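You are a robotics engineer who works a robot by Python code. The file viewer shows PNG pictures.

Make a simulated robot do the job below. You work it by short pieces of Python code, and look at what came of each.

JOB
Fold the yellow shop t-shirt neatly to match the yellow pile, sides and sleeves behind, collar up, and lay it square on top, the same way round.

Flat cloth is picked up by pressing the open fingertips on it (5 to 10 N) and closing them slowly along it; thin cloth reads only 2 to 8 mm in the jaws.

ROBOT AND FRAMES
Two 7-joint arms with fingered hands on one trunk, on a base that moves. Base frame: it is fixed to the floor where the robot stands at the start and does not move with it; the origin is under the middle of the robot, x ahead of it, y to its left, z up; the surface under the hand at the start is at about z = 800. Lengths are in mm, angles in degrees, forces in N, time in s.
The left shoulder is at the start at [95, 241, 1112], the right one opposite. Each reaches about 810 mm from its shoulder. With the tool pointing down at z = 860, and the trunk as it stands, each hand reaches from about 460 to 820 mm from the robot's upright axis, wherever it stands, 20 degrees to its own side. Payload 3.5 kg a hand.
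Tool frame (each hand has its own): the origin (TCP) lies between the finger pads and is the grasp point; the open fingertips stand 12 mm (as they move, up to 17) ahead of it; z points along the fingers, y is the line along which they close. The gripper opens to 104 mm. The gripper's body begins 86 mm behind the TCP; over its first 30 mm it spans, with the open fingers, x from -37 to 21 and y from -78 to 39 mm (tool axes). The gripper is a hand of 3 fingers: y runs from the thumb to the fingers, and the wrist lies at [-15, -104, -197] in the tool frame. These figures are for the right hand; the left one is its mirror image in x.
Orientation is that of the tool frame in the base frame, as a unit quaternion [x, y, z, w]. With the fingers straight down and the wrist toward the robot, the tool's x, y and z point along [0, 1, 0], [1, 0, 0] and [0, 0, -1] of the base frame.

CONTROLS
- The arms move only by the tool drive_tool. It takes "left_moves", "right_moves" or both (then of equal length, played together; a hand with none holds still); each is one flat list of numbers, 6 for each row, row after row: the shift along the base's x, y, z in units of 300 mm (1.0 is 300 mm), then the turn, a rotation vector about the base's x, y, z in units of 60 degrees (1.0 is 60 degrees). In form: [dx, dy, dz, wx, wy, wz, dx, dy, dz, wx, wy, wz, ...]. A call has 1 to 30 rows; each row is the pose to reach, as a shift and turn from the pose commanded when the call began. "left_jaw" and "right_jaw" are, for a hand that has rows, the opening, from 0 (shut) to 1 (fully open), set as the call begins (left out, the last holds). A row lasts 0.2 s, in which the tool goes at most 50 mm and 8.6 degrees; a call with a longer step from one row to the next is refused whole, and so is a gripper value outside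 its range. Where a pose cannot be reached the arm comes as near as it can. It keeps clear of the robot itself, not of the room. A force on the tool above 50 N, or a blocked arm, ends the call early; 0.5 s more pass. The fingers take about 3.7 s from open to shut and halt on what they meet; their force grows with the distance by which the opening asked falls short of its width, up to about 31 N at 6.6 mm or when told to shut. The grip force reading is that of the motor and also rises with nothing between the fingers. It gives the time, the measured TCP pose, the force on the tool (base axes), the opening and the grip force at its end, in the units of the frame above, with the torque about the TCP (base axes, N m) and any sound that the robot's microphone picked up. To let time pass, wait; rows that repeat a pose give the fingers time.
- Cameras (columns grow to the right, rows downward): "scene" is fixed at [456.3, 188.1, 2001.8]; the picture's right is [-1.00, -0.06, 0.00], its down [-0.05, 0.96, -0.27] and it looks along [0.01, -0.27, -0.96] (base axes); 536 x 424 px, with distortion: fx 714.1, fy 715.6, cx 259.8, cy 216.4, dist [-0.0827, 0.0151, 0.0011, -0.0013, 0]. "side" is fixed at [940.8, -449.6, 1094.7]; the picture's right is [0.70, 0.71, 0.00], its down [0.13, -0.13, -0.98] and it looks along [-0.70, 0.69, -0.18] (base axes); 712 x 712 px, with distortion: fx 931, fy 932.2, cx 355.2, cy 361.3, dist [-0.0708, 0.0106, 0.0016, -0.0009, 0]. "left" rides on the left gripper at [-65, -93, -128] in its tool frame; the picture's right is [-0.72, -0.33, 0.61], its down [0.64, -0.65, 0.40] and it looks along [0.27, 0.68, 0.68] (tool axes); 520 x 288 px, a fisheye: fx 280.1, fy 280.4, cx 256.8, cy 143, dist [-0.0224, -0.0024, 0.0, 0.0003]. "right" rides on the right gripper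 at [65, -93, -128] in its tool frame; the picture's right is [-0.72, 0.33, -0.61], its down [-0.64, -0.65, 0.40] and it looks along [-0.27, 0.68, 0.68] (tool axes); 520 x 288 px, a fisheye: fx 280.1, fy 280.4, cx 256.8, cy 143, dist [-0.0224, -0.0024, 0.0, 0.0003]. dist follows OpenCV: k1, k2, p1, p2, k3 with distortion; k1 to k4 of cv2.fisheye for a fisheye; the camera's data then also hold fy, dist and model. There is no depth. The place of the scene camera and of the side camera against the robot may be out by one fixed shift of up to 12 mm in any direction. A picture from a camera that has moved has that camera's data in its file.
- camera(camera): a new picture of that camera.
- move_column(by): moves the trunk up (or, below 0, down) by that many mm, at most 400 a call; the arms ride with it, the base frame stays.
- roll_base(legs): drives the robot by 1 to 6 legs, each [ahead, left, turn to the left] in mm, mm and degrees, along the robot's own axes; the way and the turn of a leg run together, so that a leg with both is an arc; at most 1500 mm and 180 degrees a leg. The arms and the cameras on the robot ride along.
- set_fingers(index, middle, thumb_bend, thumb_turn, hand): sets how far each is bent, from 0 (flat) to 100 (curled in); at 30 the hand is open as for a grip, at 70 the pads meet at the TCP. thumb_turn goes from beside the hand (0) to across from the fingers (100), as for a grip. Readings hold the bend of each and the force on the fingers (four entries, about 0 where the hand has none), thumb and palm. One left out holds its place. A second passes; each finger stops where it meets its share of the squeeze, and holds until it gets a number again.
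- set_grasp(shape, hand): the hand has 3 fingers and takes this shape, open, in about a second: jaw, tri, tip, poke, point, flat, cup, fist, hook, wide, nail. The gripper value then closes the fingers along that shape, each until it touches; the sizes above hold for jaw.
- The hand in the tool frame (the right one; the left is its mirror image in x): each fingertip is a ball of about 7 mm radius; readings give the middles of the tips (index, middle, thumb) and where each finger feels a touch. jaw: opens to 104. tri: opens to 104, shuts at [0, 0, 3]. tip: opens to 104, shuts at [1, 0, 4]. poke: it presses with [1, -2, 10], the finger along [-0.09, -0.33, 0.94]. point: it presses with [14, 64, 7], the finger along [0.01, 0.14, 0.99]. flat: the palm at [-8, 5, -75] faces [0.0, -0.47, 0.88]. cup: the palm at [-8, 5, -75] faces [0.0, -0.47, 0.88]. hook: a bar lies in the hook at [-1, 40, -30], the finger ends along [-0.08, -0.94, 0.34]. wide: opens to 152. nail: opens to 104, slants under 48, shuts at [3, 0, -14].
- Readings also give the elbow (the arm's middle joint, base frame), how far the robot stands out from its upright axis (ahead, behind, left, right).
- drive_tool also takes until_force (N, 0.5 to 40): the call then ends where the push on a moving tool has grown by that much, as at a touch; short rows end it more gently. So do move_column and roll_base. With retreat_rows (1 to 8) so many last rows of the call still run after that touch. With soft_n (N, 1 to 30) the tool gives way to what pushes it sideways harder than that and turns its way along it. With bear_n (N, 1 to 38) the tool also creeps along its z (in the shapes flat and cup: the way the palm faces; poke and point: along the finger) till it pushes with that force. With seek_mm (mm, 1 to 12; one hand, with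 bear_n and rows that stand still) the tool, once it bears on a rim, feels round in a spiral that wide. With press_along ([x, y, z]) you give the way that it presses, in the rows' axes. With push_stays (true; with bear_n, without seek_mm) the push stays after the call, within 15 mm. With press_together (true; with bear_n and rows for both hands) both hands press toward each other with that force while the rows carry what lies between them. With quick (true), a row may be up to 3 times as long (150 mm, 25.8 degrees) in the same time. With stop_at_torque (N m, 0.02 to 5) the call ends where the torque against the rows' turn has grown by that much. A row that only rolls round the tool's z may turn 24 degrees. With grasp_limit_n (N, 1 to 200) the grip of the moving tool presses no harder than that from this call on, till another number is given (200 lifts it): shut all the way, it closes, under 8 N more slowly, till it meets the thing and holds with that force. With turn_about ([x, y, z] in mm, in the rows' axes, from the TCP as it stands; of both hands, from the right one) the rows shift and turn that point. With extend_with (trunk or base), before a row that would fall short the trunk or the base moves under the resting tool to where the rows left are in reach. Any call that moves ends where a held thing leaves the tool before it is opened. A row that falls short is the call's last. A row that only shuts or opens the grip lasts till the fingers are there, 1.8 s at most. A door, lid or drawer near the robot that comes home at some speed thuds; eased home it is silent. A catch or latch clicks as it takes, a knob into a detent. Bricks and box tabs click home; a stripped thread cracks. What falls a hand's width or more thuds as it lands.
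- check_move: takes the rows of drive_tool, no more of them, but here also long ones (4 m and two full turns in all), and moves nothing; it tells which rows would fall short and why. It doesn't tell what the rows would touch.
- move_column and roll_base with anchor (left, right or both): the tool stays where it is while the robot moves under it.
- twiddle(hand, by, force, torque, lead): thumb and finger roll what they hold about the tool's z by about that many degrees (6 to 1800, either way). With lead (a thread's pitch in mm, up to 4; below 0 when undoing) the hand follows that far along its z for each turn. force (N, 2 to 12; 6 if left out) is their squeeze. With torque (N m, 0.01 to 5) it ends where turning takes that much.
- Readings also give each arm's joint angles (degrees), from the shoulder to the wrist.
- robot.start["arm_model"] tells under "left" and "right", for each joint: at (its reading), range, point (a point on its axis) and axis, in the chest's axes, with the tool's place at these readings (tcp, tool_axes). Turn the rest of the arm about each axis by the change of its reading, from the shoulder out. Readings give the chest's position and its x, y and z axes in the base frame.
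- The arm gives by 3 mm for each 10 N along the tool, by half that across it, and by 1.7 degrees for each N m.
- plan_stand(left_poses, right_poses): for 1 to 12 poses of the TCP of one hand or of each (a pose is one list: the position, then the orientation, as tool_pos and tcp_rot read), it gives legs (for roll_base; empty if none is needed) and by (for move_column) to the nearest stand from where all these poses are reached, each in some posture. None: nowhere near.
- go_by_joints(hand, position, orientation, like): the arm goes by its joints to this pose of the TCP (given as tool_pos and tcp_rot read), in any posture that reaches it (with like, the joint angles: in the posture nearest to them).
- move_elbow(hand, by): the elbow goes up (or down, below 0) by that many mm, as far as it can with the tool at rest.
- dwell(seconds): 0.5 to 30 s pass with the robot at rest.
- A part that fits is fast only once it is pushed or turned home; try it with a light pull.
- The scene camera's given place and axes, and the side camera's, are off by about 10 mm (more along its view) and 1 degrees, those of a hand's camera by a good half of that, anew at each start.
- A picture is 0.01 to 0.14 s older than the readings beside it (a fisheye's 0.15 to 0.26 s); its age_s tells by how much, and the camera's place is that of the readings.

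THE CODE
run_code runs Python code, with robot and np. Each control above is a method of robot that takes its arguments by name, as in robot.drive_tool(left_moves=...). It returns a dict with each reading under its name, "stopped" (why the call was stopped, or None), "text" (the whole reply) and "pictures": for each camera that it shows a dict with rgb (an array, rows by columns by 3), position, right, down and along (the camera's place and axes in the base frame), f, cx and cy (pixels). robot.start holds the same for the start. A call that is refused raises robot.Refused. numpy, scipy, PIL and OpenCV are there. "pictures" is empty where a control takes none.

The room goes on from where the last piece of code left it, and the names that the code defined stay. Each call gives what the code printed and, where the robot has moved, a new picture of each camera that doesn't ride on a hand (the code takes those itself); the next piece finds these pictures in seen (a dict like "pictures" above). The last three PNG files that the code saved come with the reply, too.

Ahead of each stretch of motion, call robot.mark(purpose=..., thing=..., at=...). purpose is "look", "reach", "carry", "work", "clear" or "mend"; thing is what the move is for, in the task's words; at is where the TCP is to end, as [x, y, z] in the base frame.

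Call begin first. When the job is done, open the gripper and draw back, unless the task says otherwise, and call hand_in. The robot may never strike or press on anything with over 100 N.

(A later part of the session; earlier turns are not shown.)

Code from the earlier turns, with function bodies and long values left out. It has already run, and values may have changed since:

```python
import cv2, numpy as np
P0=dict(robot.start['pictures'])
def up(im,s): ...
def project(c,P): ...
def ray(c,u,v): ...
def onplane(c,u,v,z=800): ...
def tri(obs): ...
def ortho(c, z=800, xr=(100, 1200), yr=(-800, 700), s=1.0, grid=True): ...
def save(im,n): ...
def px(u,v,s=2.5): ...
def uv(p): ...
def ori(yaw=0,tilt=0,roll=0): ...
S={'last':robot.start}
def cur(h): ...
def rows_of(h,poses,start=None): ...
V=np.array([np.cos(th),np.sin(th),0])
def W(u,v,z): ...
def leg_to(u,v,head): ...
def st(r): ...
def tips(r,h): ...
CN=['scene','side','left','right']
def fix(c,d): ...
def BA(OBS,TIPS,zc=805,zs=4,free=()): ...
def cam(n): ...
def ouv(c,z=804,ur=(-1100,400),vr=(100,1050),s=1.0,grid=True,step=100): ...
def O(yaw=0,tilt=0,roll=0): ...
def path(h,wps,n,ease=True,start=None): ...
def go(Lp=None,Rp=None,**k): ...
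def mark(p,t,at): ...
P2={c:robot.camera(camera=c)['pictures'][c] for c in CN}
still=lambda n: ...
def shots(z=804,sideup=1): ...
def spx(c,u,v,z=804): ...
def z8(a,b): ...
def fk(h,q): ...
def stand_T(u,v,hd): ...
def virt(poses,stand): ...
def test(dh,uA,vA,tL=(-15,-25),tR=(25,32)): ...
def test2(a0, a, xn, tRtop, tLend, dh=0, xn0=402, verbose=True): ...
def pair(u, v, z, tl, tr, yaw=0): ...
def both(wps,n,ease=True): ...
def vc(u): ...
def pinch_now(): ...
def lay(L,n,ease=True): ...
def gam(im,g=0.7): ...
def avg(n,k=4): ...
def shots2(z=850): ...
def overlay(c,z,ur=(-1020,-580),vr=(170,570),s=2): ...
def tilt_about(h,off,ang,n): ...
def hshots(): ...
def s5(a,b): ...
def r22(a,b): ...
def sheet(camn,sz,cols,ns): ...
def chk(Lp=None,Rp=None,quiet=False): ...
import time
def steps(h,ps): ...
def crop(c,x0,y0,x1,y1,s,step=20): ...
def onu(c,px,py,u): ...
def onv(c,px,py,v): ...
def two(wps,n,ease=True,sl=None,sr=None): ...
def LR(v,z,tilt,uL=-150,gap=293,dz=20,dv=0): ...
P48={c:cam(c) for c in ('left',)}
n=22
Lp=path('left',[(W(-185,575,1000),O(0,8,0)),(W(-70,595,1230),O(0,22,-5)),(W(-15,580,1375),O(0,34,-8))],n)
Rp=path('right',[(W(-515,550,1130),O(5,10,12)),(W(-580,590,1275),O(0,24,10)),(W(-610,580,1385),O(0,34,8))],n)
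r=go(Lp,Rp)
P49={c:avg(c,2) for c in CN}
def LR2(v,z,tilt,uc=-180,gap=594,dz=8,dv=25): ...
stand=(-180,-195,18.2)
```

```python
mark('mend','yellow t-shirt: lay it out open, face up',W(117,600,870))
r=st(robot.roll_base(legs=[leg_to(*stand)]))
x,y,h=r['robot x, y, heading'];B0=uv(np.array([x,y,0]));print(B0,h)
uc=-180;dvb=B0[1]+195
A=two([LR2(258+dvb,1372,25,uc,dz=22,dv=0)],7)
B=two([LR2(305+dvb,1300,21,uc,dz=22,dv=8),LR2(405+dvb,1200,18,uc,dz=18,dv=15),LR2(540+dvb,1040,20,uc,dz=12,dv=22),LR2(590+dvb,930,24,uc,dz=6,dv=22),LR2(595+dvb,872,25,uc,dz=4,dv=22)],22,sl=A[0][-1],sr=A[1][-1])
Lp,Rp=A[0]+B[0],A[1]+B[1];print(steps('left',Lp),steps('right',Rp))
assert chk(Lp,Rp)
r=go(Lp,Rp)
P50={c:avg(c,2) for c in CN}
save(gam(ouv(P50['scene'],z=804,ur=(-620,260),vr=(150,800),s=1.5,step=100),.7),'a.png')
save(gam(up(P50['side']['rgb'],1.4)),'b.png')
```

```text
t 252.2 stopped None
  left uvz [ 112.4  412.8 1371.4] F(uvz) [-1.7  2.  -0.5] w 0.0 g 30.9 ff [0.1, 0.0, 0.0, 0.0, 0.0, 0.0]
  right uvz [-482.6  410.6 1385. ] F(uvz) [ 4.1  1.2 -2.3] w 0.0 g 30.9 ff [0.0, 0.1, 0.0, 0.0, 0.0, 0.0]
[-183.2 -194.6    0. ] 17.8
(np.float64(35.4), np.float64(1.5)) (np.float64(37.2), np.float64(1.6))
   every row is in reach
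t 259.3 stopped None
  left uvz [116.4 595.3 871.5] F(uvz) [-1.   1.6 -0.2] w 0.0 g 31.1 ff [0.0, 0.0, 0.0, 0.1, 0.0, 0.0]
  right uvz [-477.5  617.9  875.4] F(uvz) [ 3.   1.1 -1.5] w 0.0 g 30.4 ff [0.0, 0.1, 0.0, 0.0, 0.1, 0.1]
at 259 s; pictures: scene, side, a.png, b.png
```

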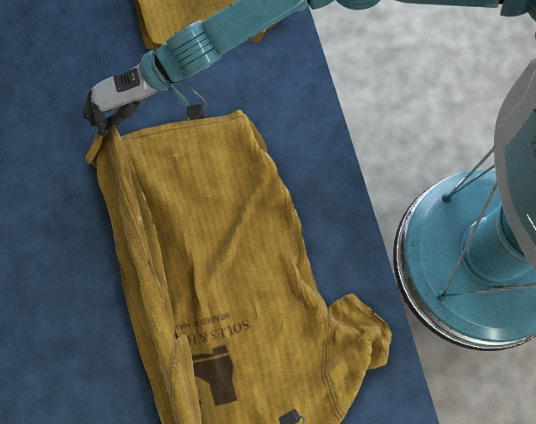

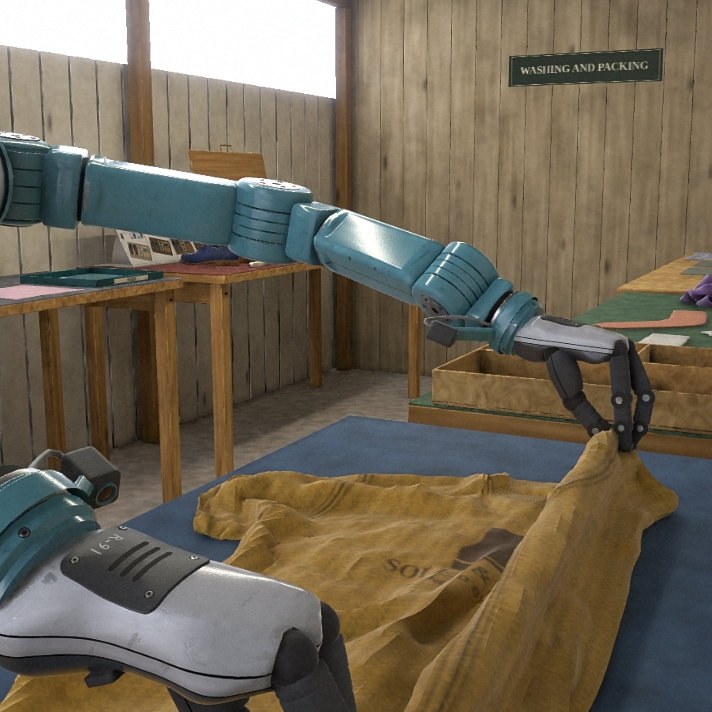

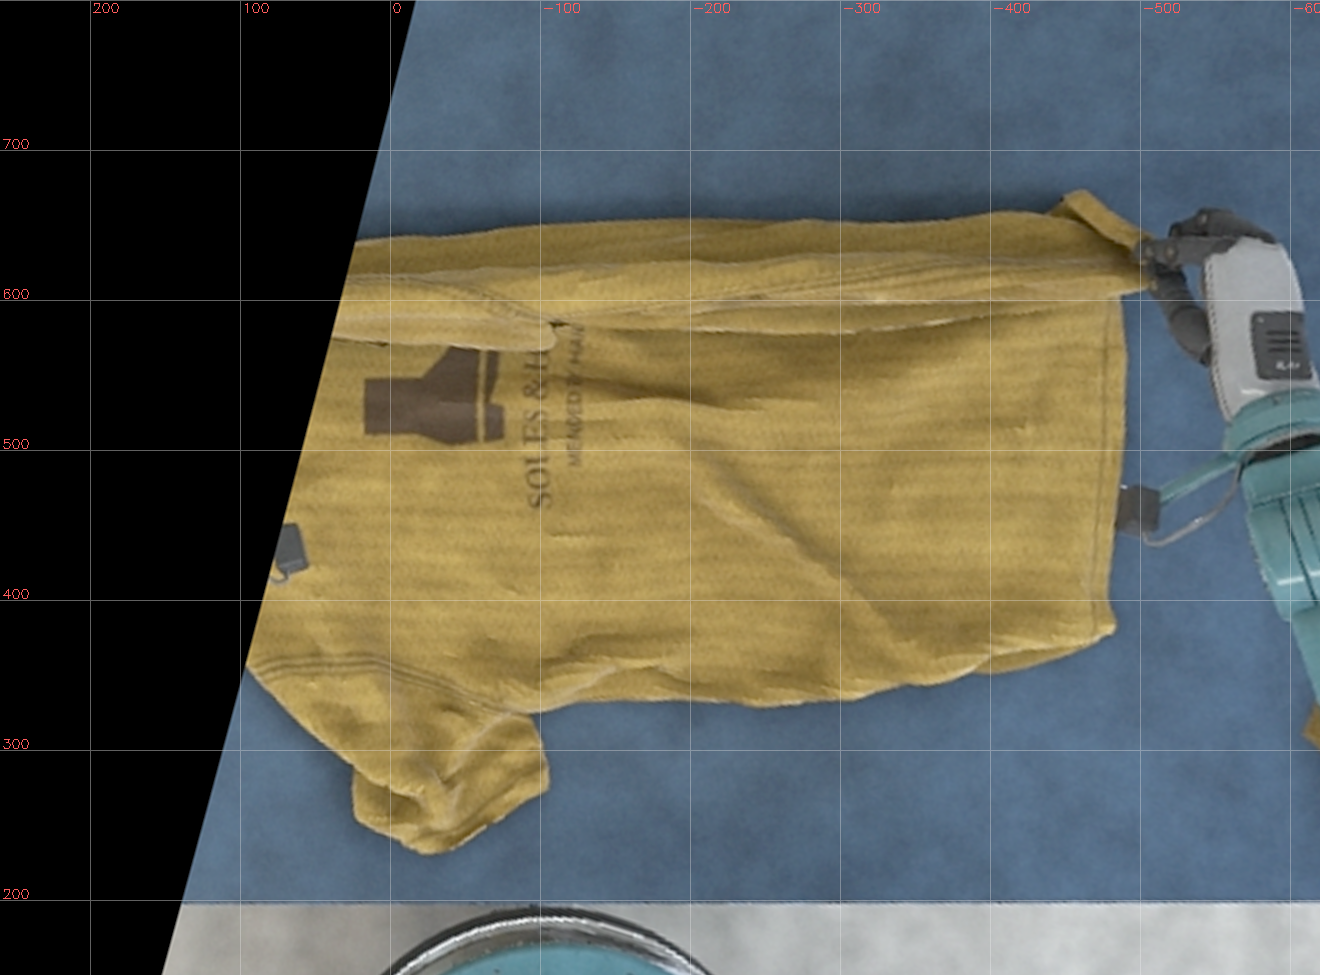

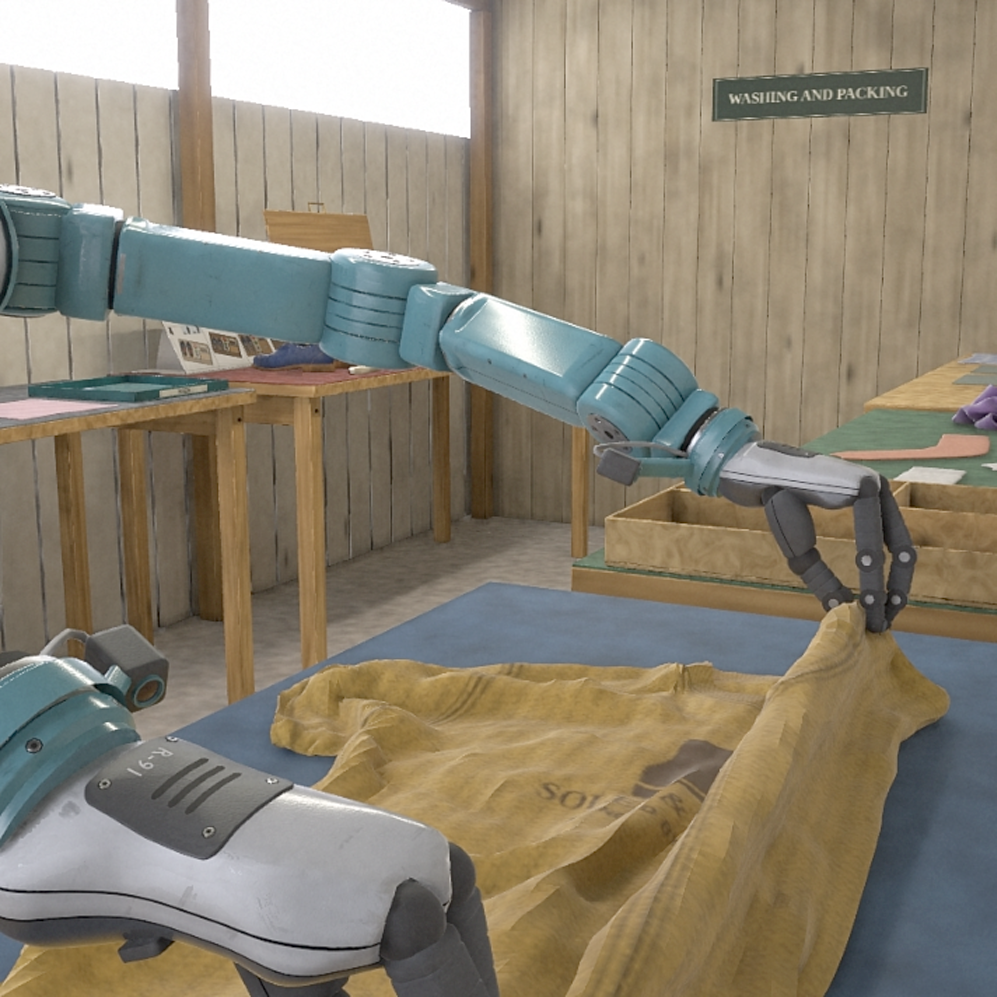

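```python
sc=avg('scene',12)
save(gam(ouv(sc,z=804,ur=(-560,-150),vr=(280,700),s=3,step=50),.7),'a.png')
save(gam(ouv(P0['scene'],z=802,ur=(-620,260),vr=(150,950),s=1.3,step=100),.7),'b.png')
rr=avg('right',4);ll=avg('left',4)
save(gam(np.vstack([up(ll['rgb'],2.2),up(rr['rgb'],2.2)]),.8),'h.png')
```

```text
at 259 s; pictures: a.png, b.png, h.png
```

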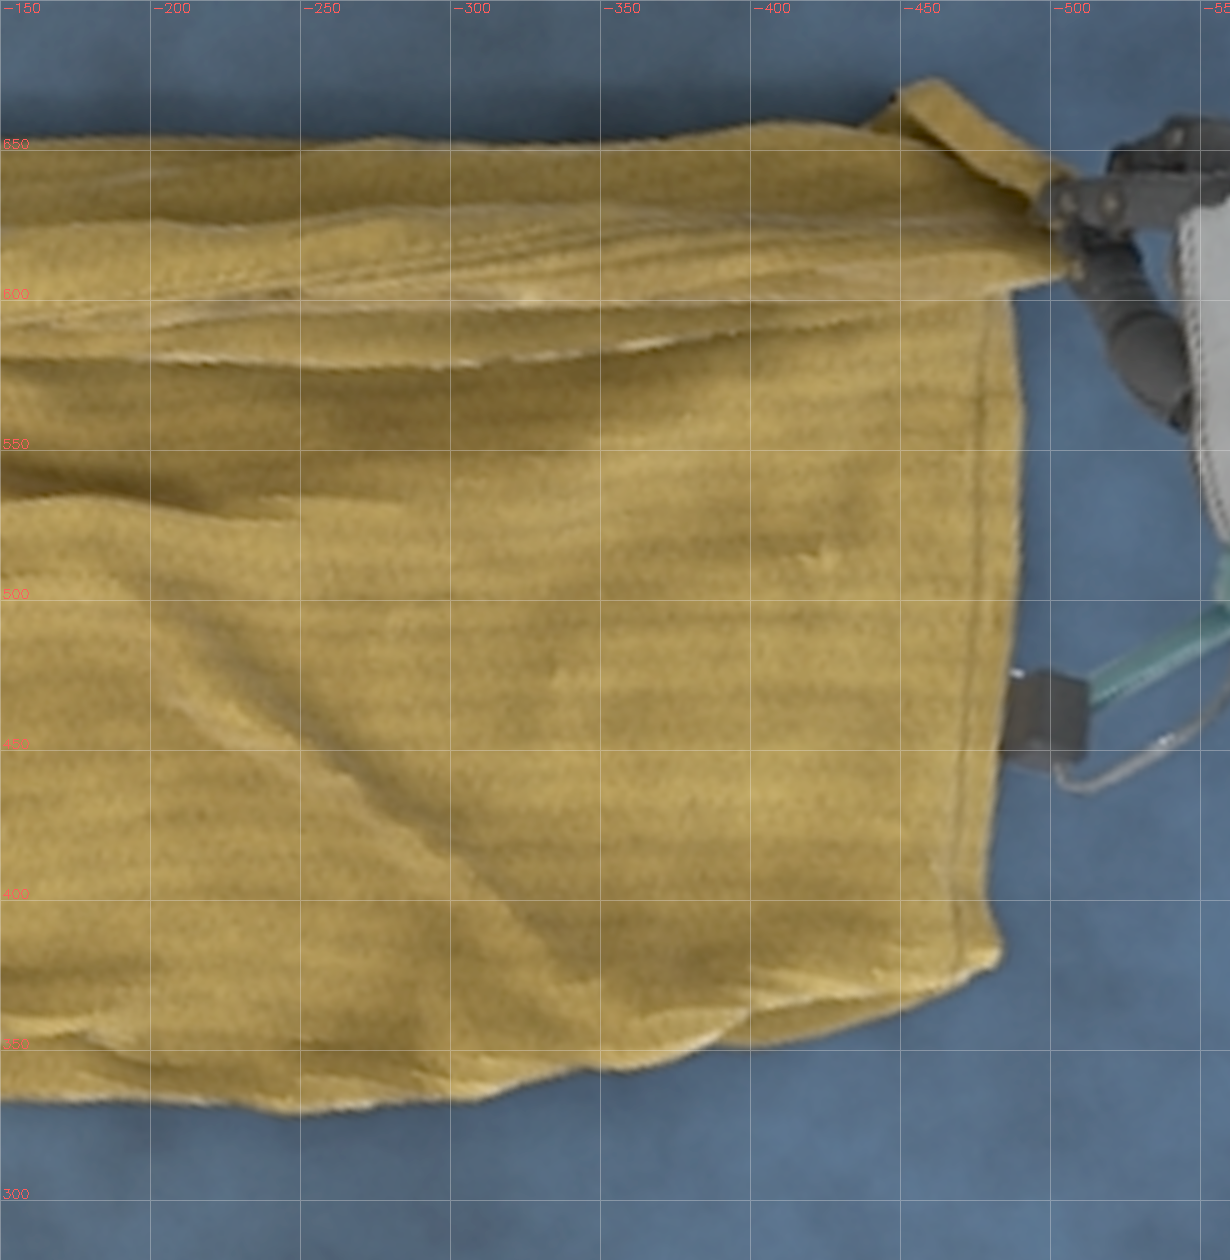

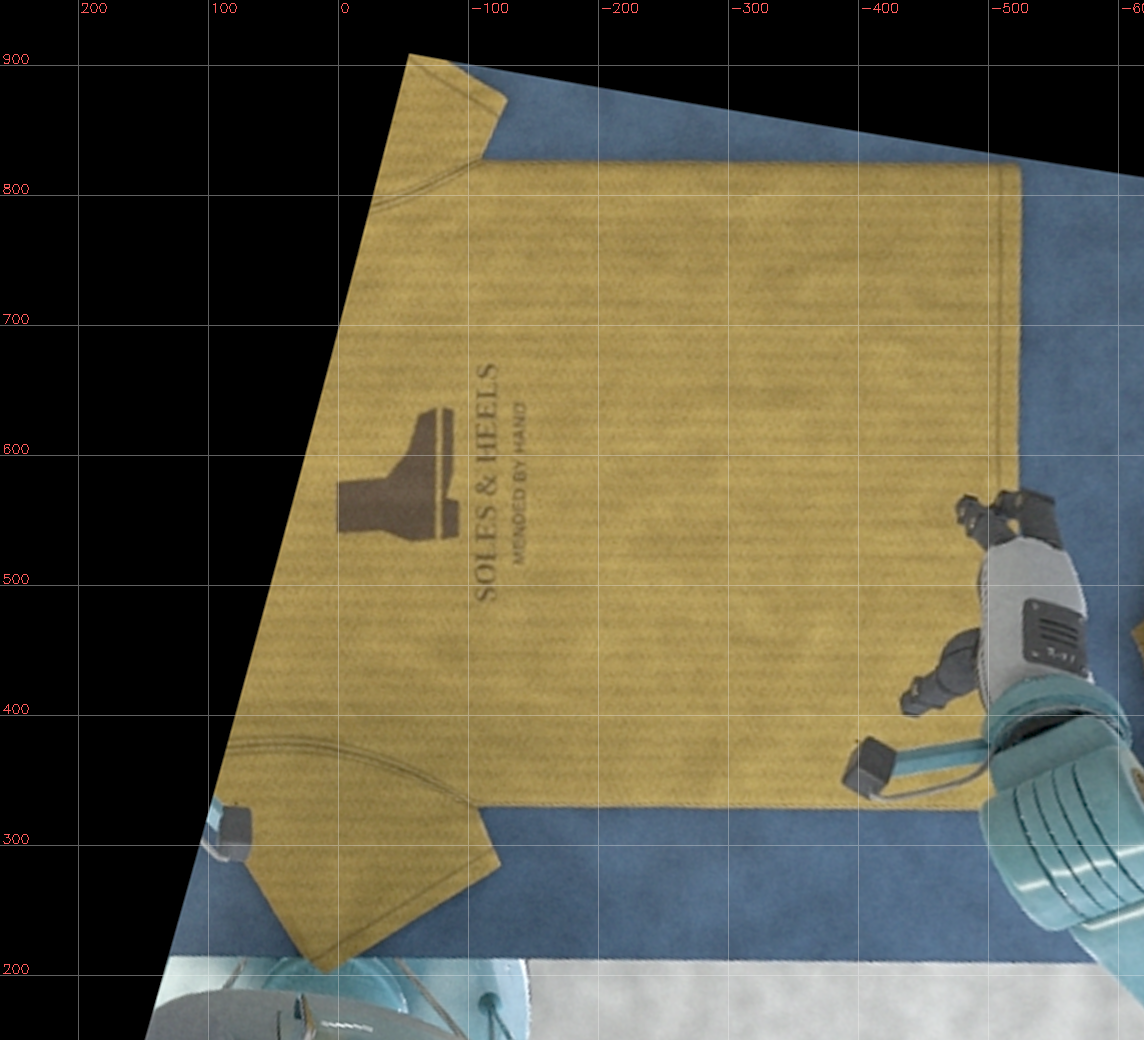

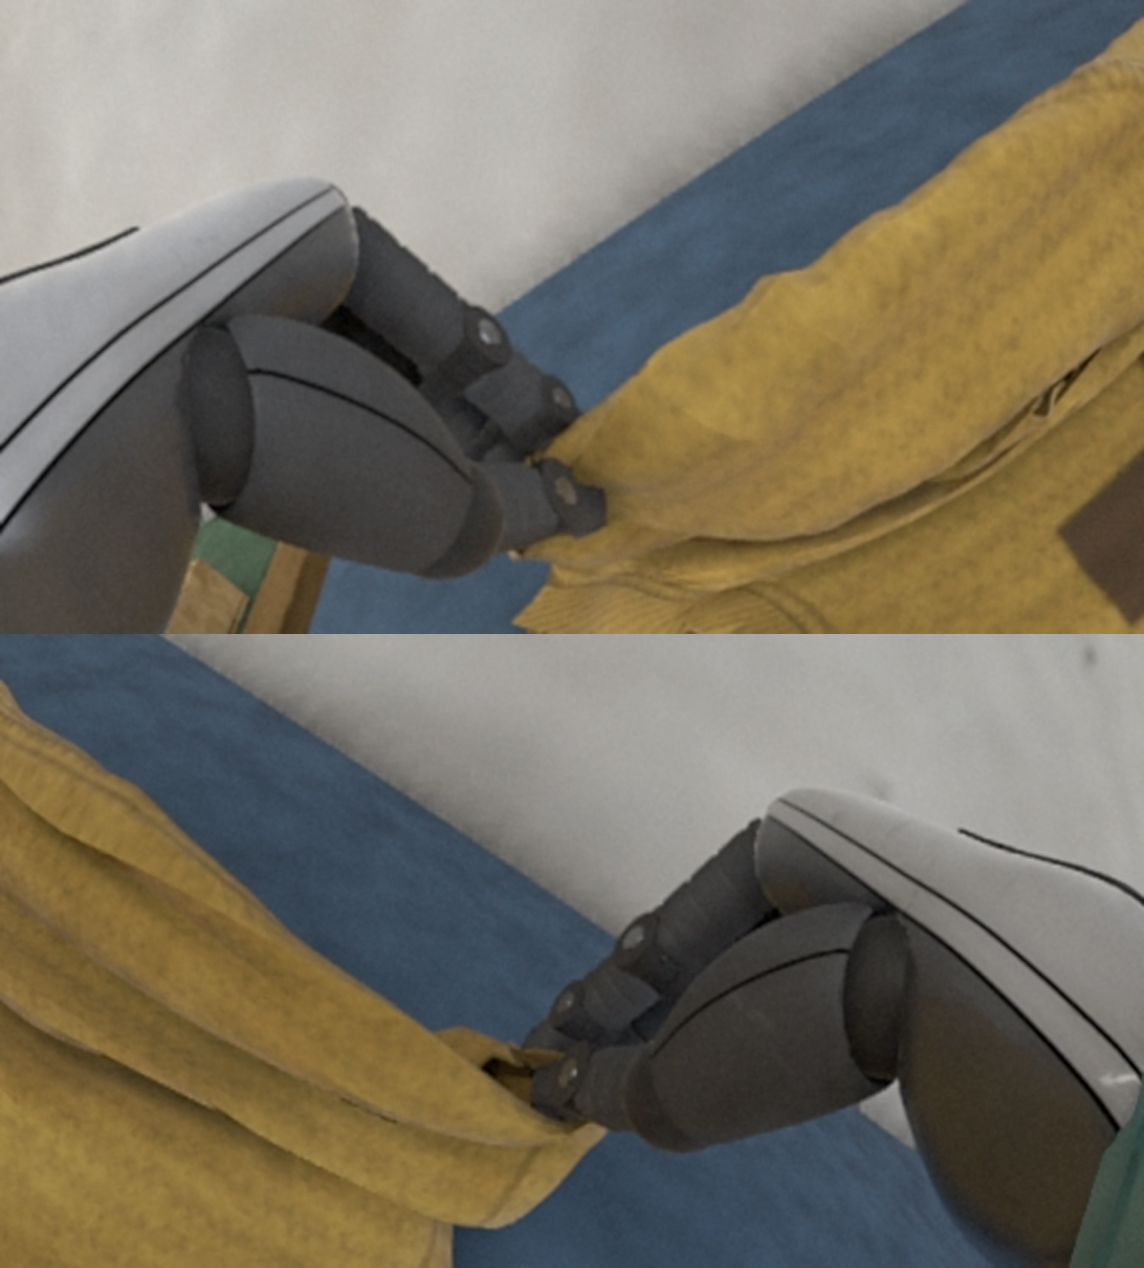

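```python
A=two([LR2(530,1080,22,uc,dz=12,dv=15),LR2(385,1250,22,uc,dz=20,dv=8),LR2(262,1305,22,uc,dz=22,dv=0)],18)
B=two([LR2(285,1250,21,uc,dz=22,dv=3),LR2(380,1228,20,uc,dz=22,dv=10),LR2(480,1205,20,uc,dz=20,dv=15)],11,sl=A[0][-1],sr=A[1][-1])
Lp,Rp=A[0]+B[0],A[1]+B[1];print(steps('left',Lp),steps('right',Rp))
assert chk(Lp,Rp)
mark('mend','yellow t-shirt: even out the hem and lay it face up',W(117,600,870))
r=go(Lp,Rp)
P51={c:avg(c,3) for c in ('scene','side')}
save(gam(ouv(P51['scene'],z=804,ur=(-620,260),vr=(150,800),s=1.5,step=100),.7),'a.png')
save(gam(up(P51['side']['rgb'],1.4)),'b.png')
```

```text
(np.float64(41.7), np.float64(0.5)) (np.float64(43.9), np.float64(0.5))
   every row is in reach
t 265.8 stopped None
  left uvz [ 117.   480.1 1205.6] F(uvz) [-1.3  1.  -0.8] w 0.0 g 31.3 ff [0.0, 0.1, 0.0, 0.0, 0.0, 0.0]
  right uvz [-477.5  495.2 1225.5] F(uvz) [ 3.4  0.2 -2. ] w 0.0 g 31.1 ff [0.0, 0.1, 0.0, 0.0, 0.1, 0.0]
at 267 s; pictures: scene, side, a.png, b.png
```

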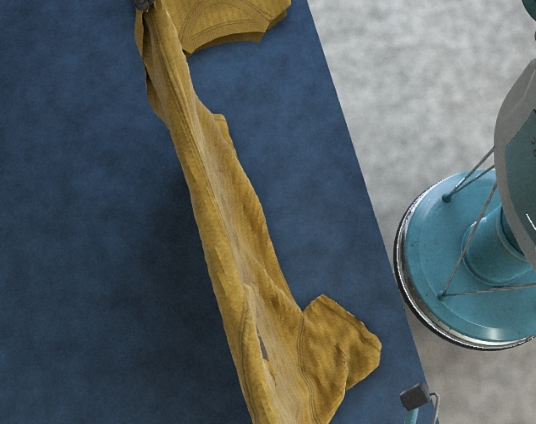

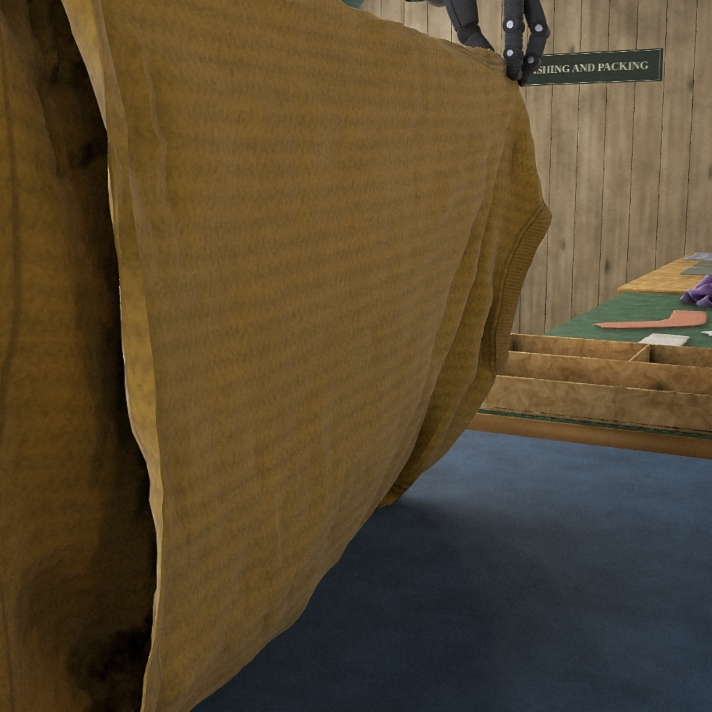

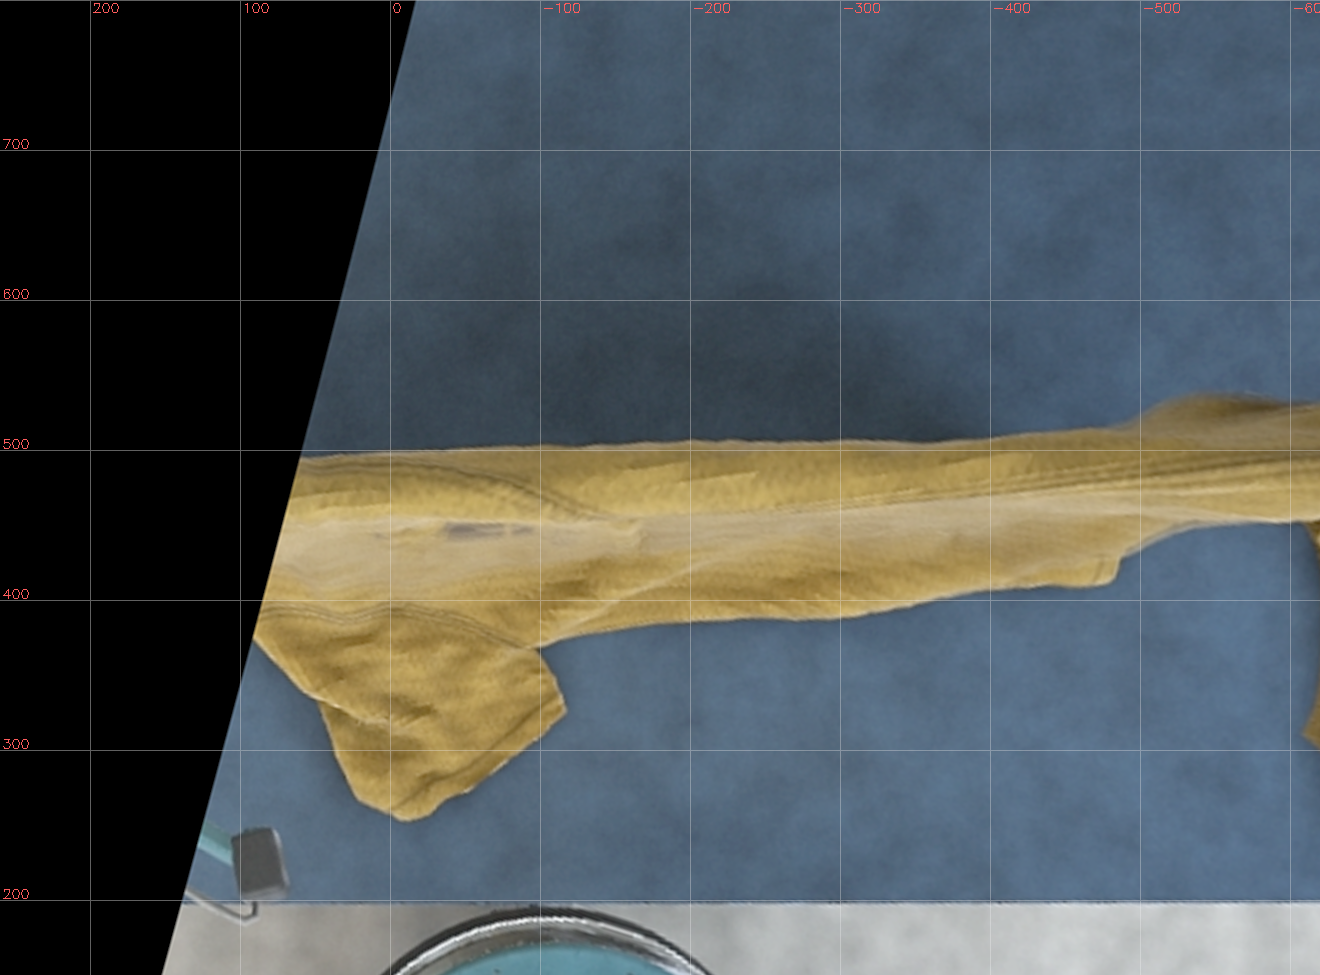

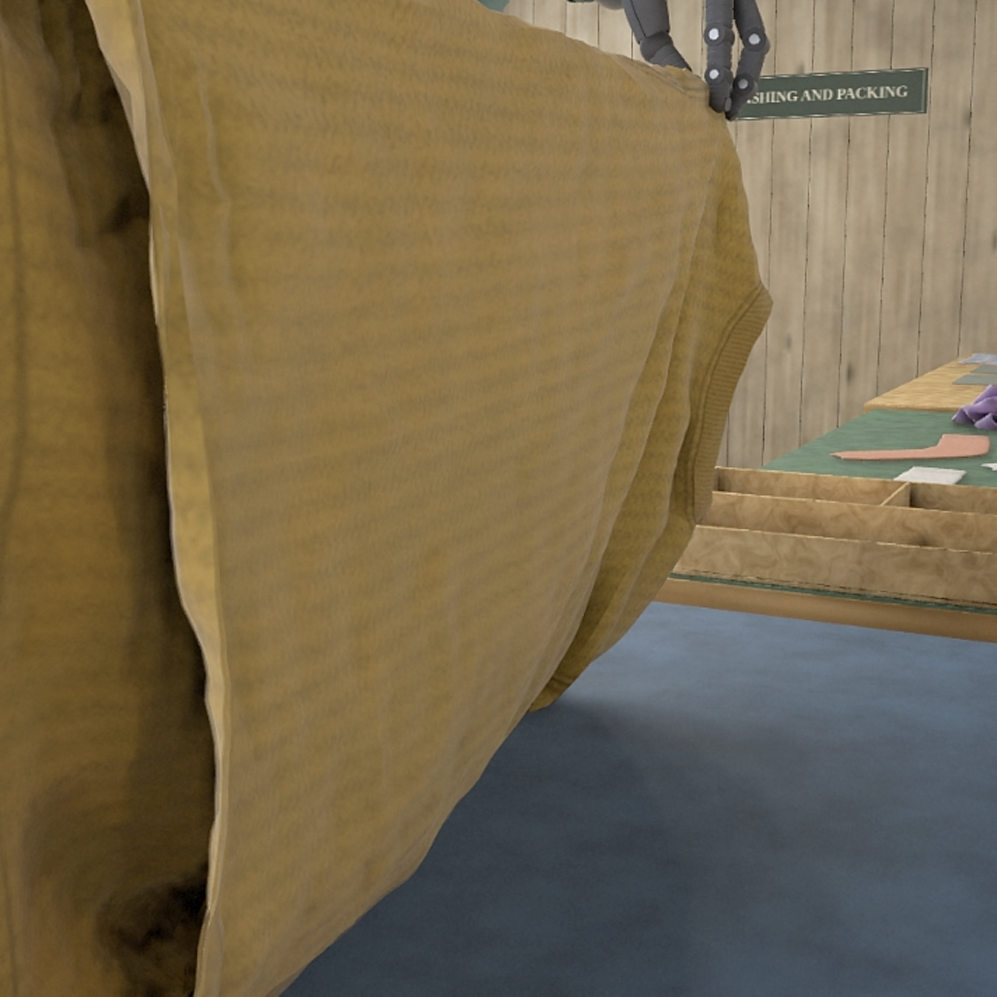

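```python
Lp,Rp=two([LR2(560,1135,21,uc,dz=14,dv=15),LR2(600,1040,24,uc,dz=6,dv=16),LR2(603,868,26,uc,dz=2,dv=16)],14)
print(steps('left',Lp),steps('right',Rp))
assert chk(Lp,Rp)
r=go(Lp,Rp)
P52={c:avg(c,6) for c in ('scene','side')}
save(gam(ouv(P52['scene'],z=804,ur=(-560,160),vr=(200,720),s=1.9,step=100),.7),'a.png')
save(gam(up(P52['side']['rgb'][380:],2)),'b.png')
```

```text
(np.float64(34.9), np.float64(1.0)) (np.float64(36.4), np.float64(1.0))
   every row is in reach
t 271.3 stopped None
  left uvz [117.7 603.5 868.4] F(uvz) [-1.3  1.5  0. ] w 0.0 g 31.3 ff [0.0, 0.0, 0.1, 0.0, 0.0, 0.0]
  right uvz [-476.2  618.9  870.2] F(uvz) [ 2.7  0.8 -1.6] w 0.0 g 31.3 ff [0.0, 0.0, 0.1, 0.0, 0.0, 0.0]
at 271 s; pictures: scene, side, a.png, b.png
```

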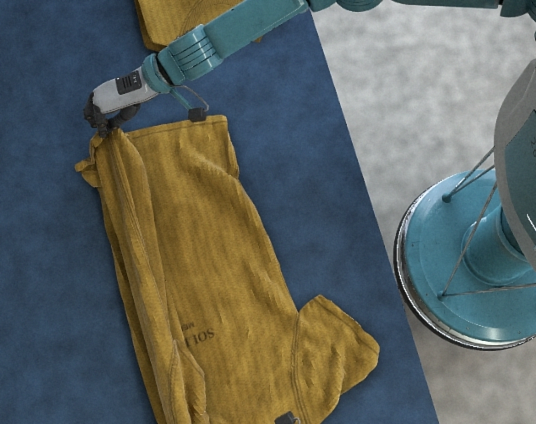

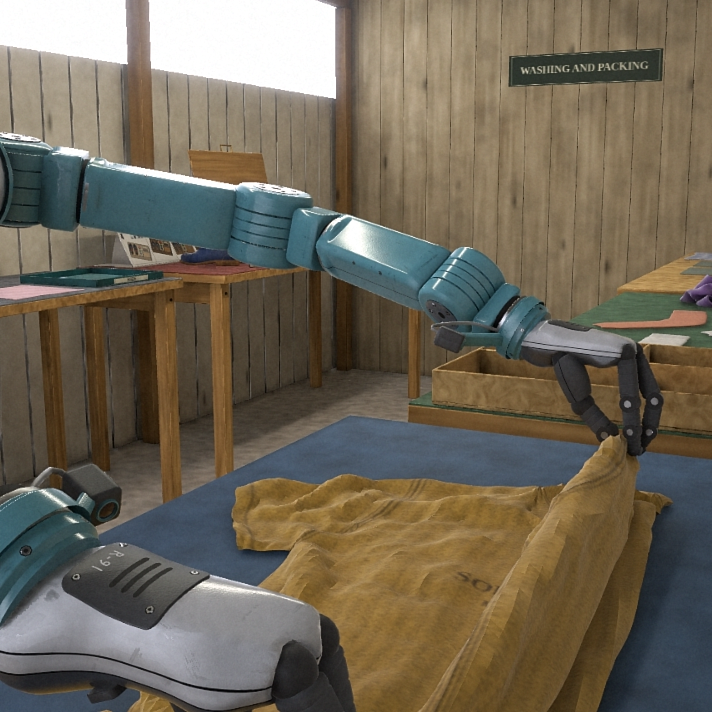

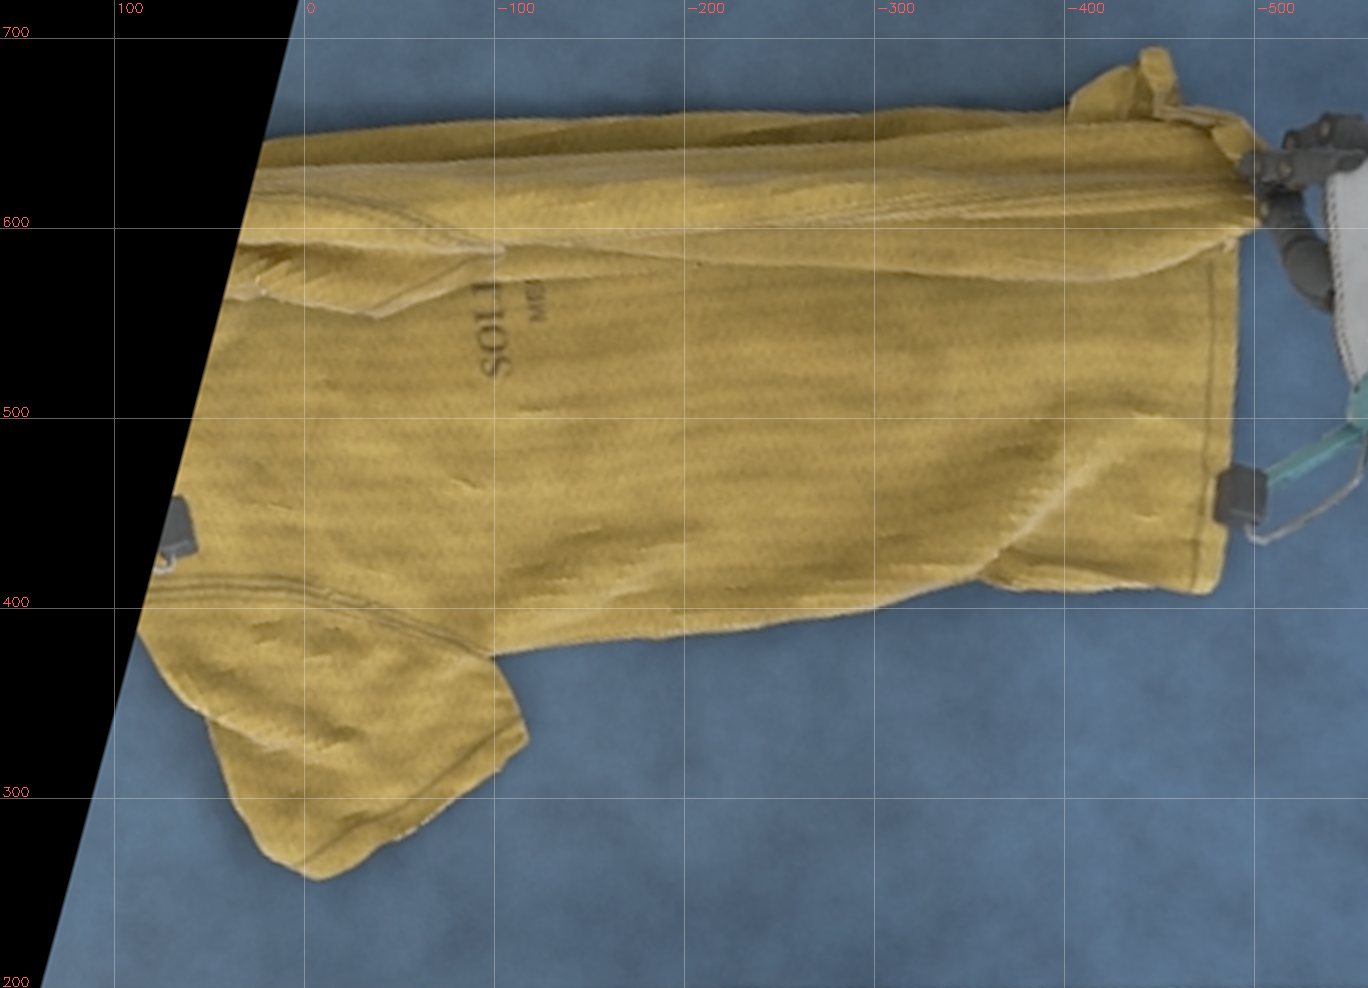

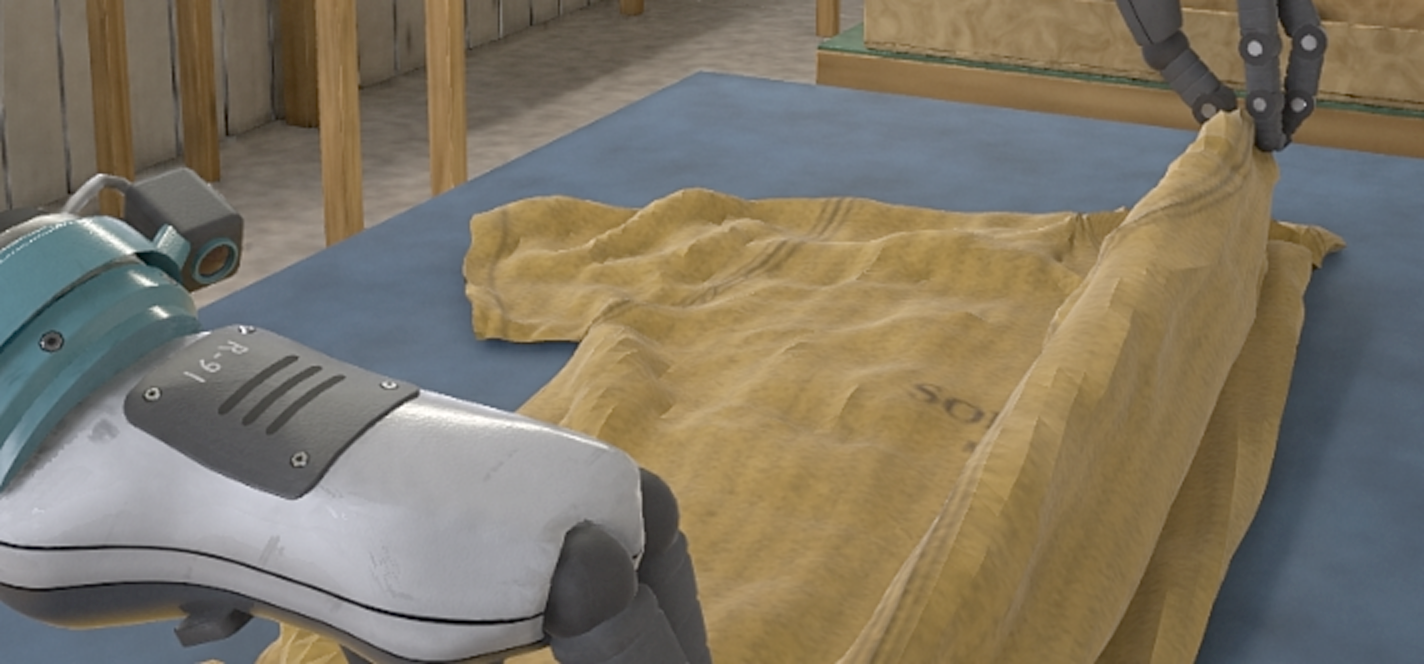

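```python
ims=[]
for nm in ('P2','P3','P6','P9'):
    ims.append(gam(ouv(globals()[nm]['scene'],z=806,ur=(-600,140),vr=(250,800),s=1.0,step=50),.7))
save(np.vstack([np.hstack(ims[:2]),np.hstack(ims[2:])]),'a.png')
for nm in ('P2','P3','P4','P5','P6','P7','P8','P9'):
    d_=globals()[nm];o=[]
    for h,sx in (('left',-65),('right',65)):
        c=d_[h]
        # tool pose from the camera pose
        Rc=np.array([c['right'],c['down'],c['along']]).T
        cN=P49[h];pN=None
        o.append(uv(c['position']))
    print(nm,o)
print(uv(P0['scene']['position']),uv(P2['scene']['position']),uv(sc['position']))
```

```text
P2 [array([ 71.7, 334.4, 961. ]), array([-427.4,  335. ,  960.6])]
P3 [array([ 66.1, 343.9, 928.9]), array([-430.2,  332.2,  938.9])]
P4 [array([  65.3,  329.9, 1093.3]), array([-431.1,  315.7, 1099.8])]
P5 [array([  68.5,  203.3, 1409.2]), array([-433.3,  189.1, 1410. ])]
P6 [array([  70. ,  563.6, 1091.4]), array([-433.7,  548.4, 1093.4])]
P7 [array([ 69.5, 307.1, 922.4]), array([-433.2,  291.5,  924.3])]
P8 [array([ 69.5, 232.6, 874. ]), array([-435.4,  218.3,  874.8])]
P9 [array([ 70.5, 203.4, 899.3]), array([-436.8,  185.7,  914.8])]
[  36.2  492.2 2001.8] [  36.2  492.2 2001.8] [  42.1  482.8 2015.7]
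at 271 s; pictures: a.png
```

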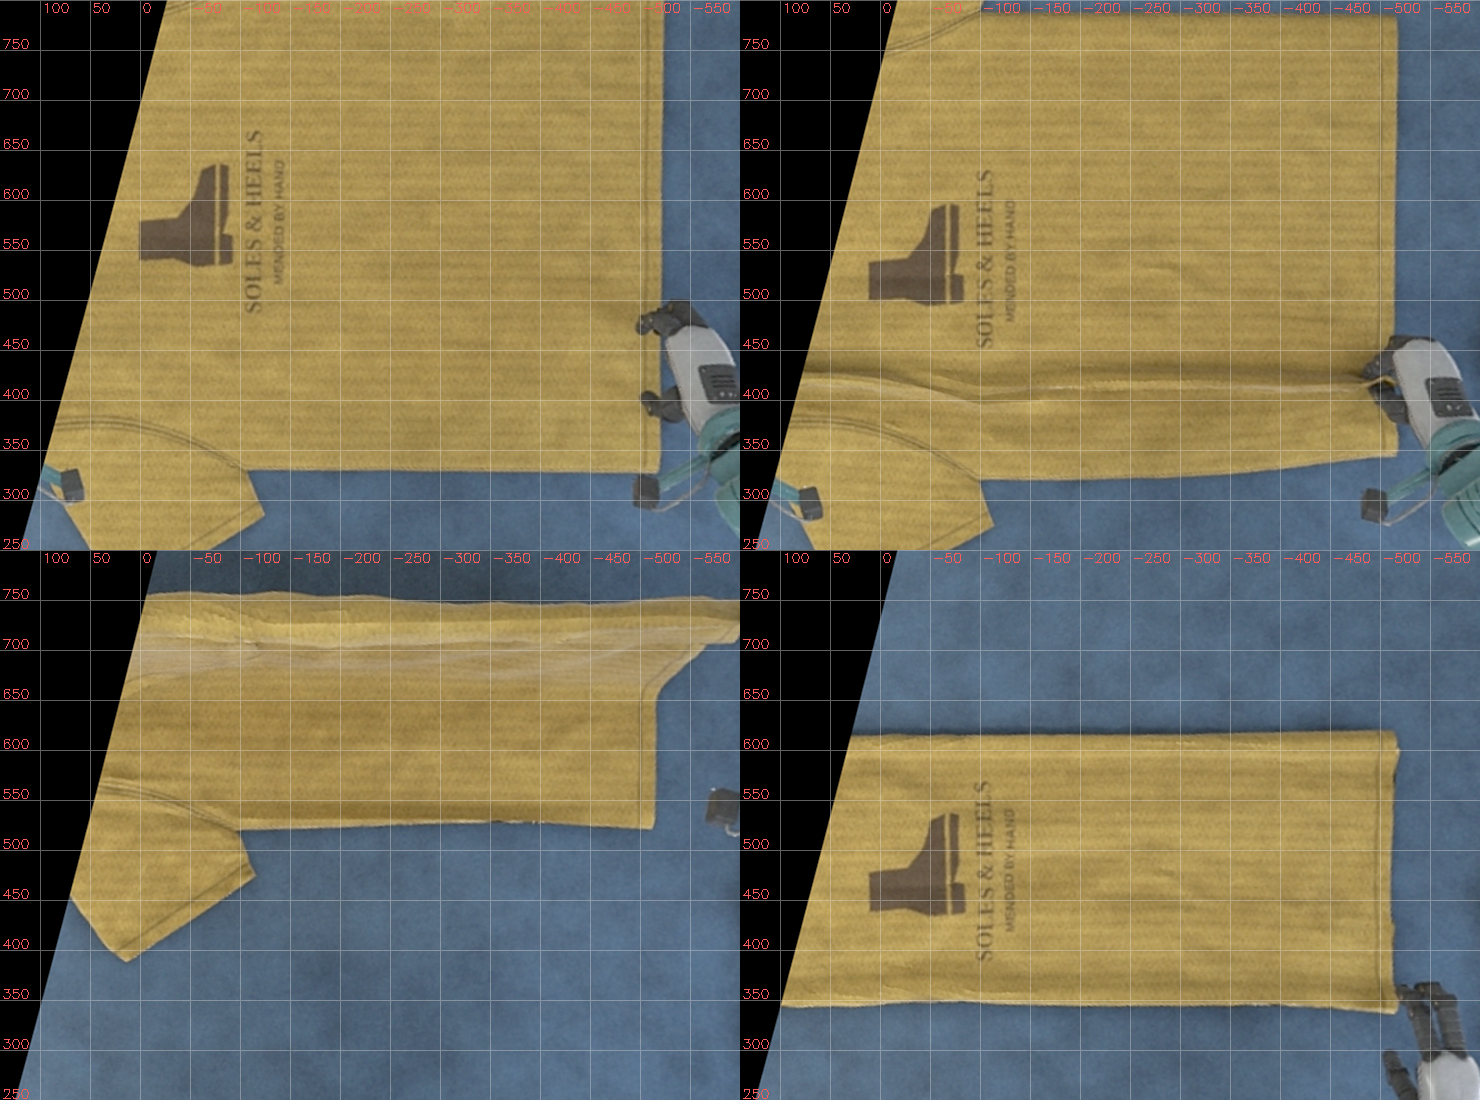

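```python
(pl,ql),(pr,qr)=cur('left'),cur('right')
n0=4;n=11
Lp=[(pl,ql)]*n0+path('left',[(pl+[0,0,55]-15*V,O(0,20,-5)),(W(122,500,915),O(0,5,0)),(W(124,468,880),O(0,0,0))],n)
Rp=[(pr,qr)]*n0+path('right',[(pr+[0,0,55]-15*V,O(0,20,5)),(W(-464,510,915),O(0,5,0)),(W(-462,478,880),O(0,0,0))],n)
print(steps('left',Lp),steps('right',Rp))
assert chk(Lp,Rp)
mark('reach','yellow t-shirt: near fold line at shoulder and hem',W(124,468,812))
r=go(Lp,Rp,left_jaw=0.52,right_jaw=0.52)
P53={c:avg(c,4) for c in CN}
save(gam(ouv(P53['scene'],z=804,ur=(-560,160),vr=(200,760),s=1.8,step=100),.7),'a.png')
save(gam(np.hstack([ouv(P53['left'],z=803,ur=(-80,220),vr=(330,680),s=2.4,step=50),ouv(P53['right'],z=803,ur=(-520,-220),vr=(330,680),s=2.4,step=50)]),.7),'b.png')
save(gam(np.vstack([up(P53['left']['rgb'],2),up(P53['right']['rgb'],2)])),'h.png')
```

```text
(np.float64(25.4), np.float64(3.9)) (np.float64(26.4), np.float64(3.8))
   every row is in reach
t 275.7 stopped None
  left uvz [124.3 468.5 879.9] F(uvz) [-0.4  1.   0.1] w 54.5 g 0.1 ff [0.0, 0.0, 0.1, 0.0, 0.0, 0.0]
  right uvz [-462.9  477.7  879.9] F(uvz) [-0.1 -0.4 -0.1] w 54.0 g 0.1 ff [0.0, 0.1, 0.0, 0.0, 0.1, 0.0]
at 276 s; pictures: scene, side, a.png, b.png, h.png
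```

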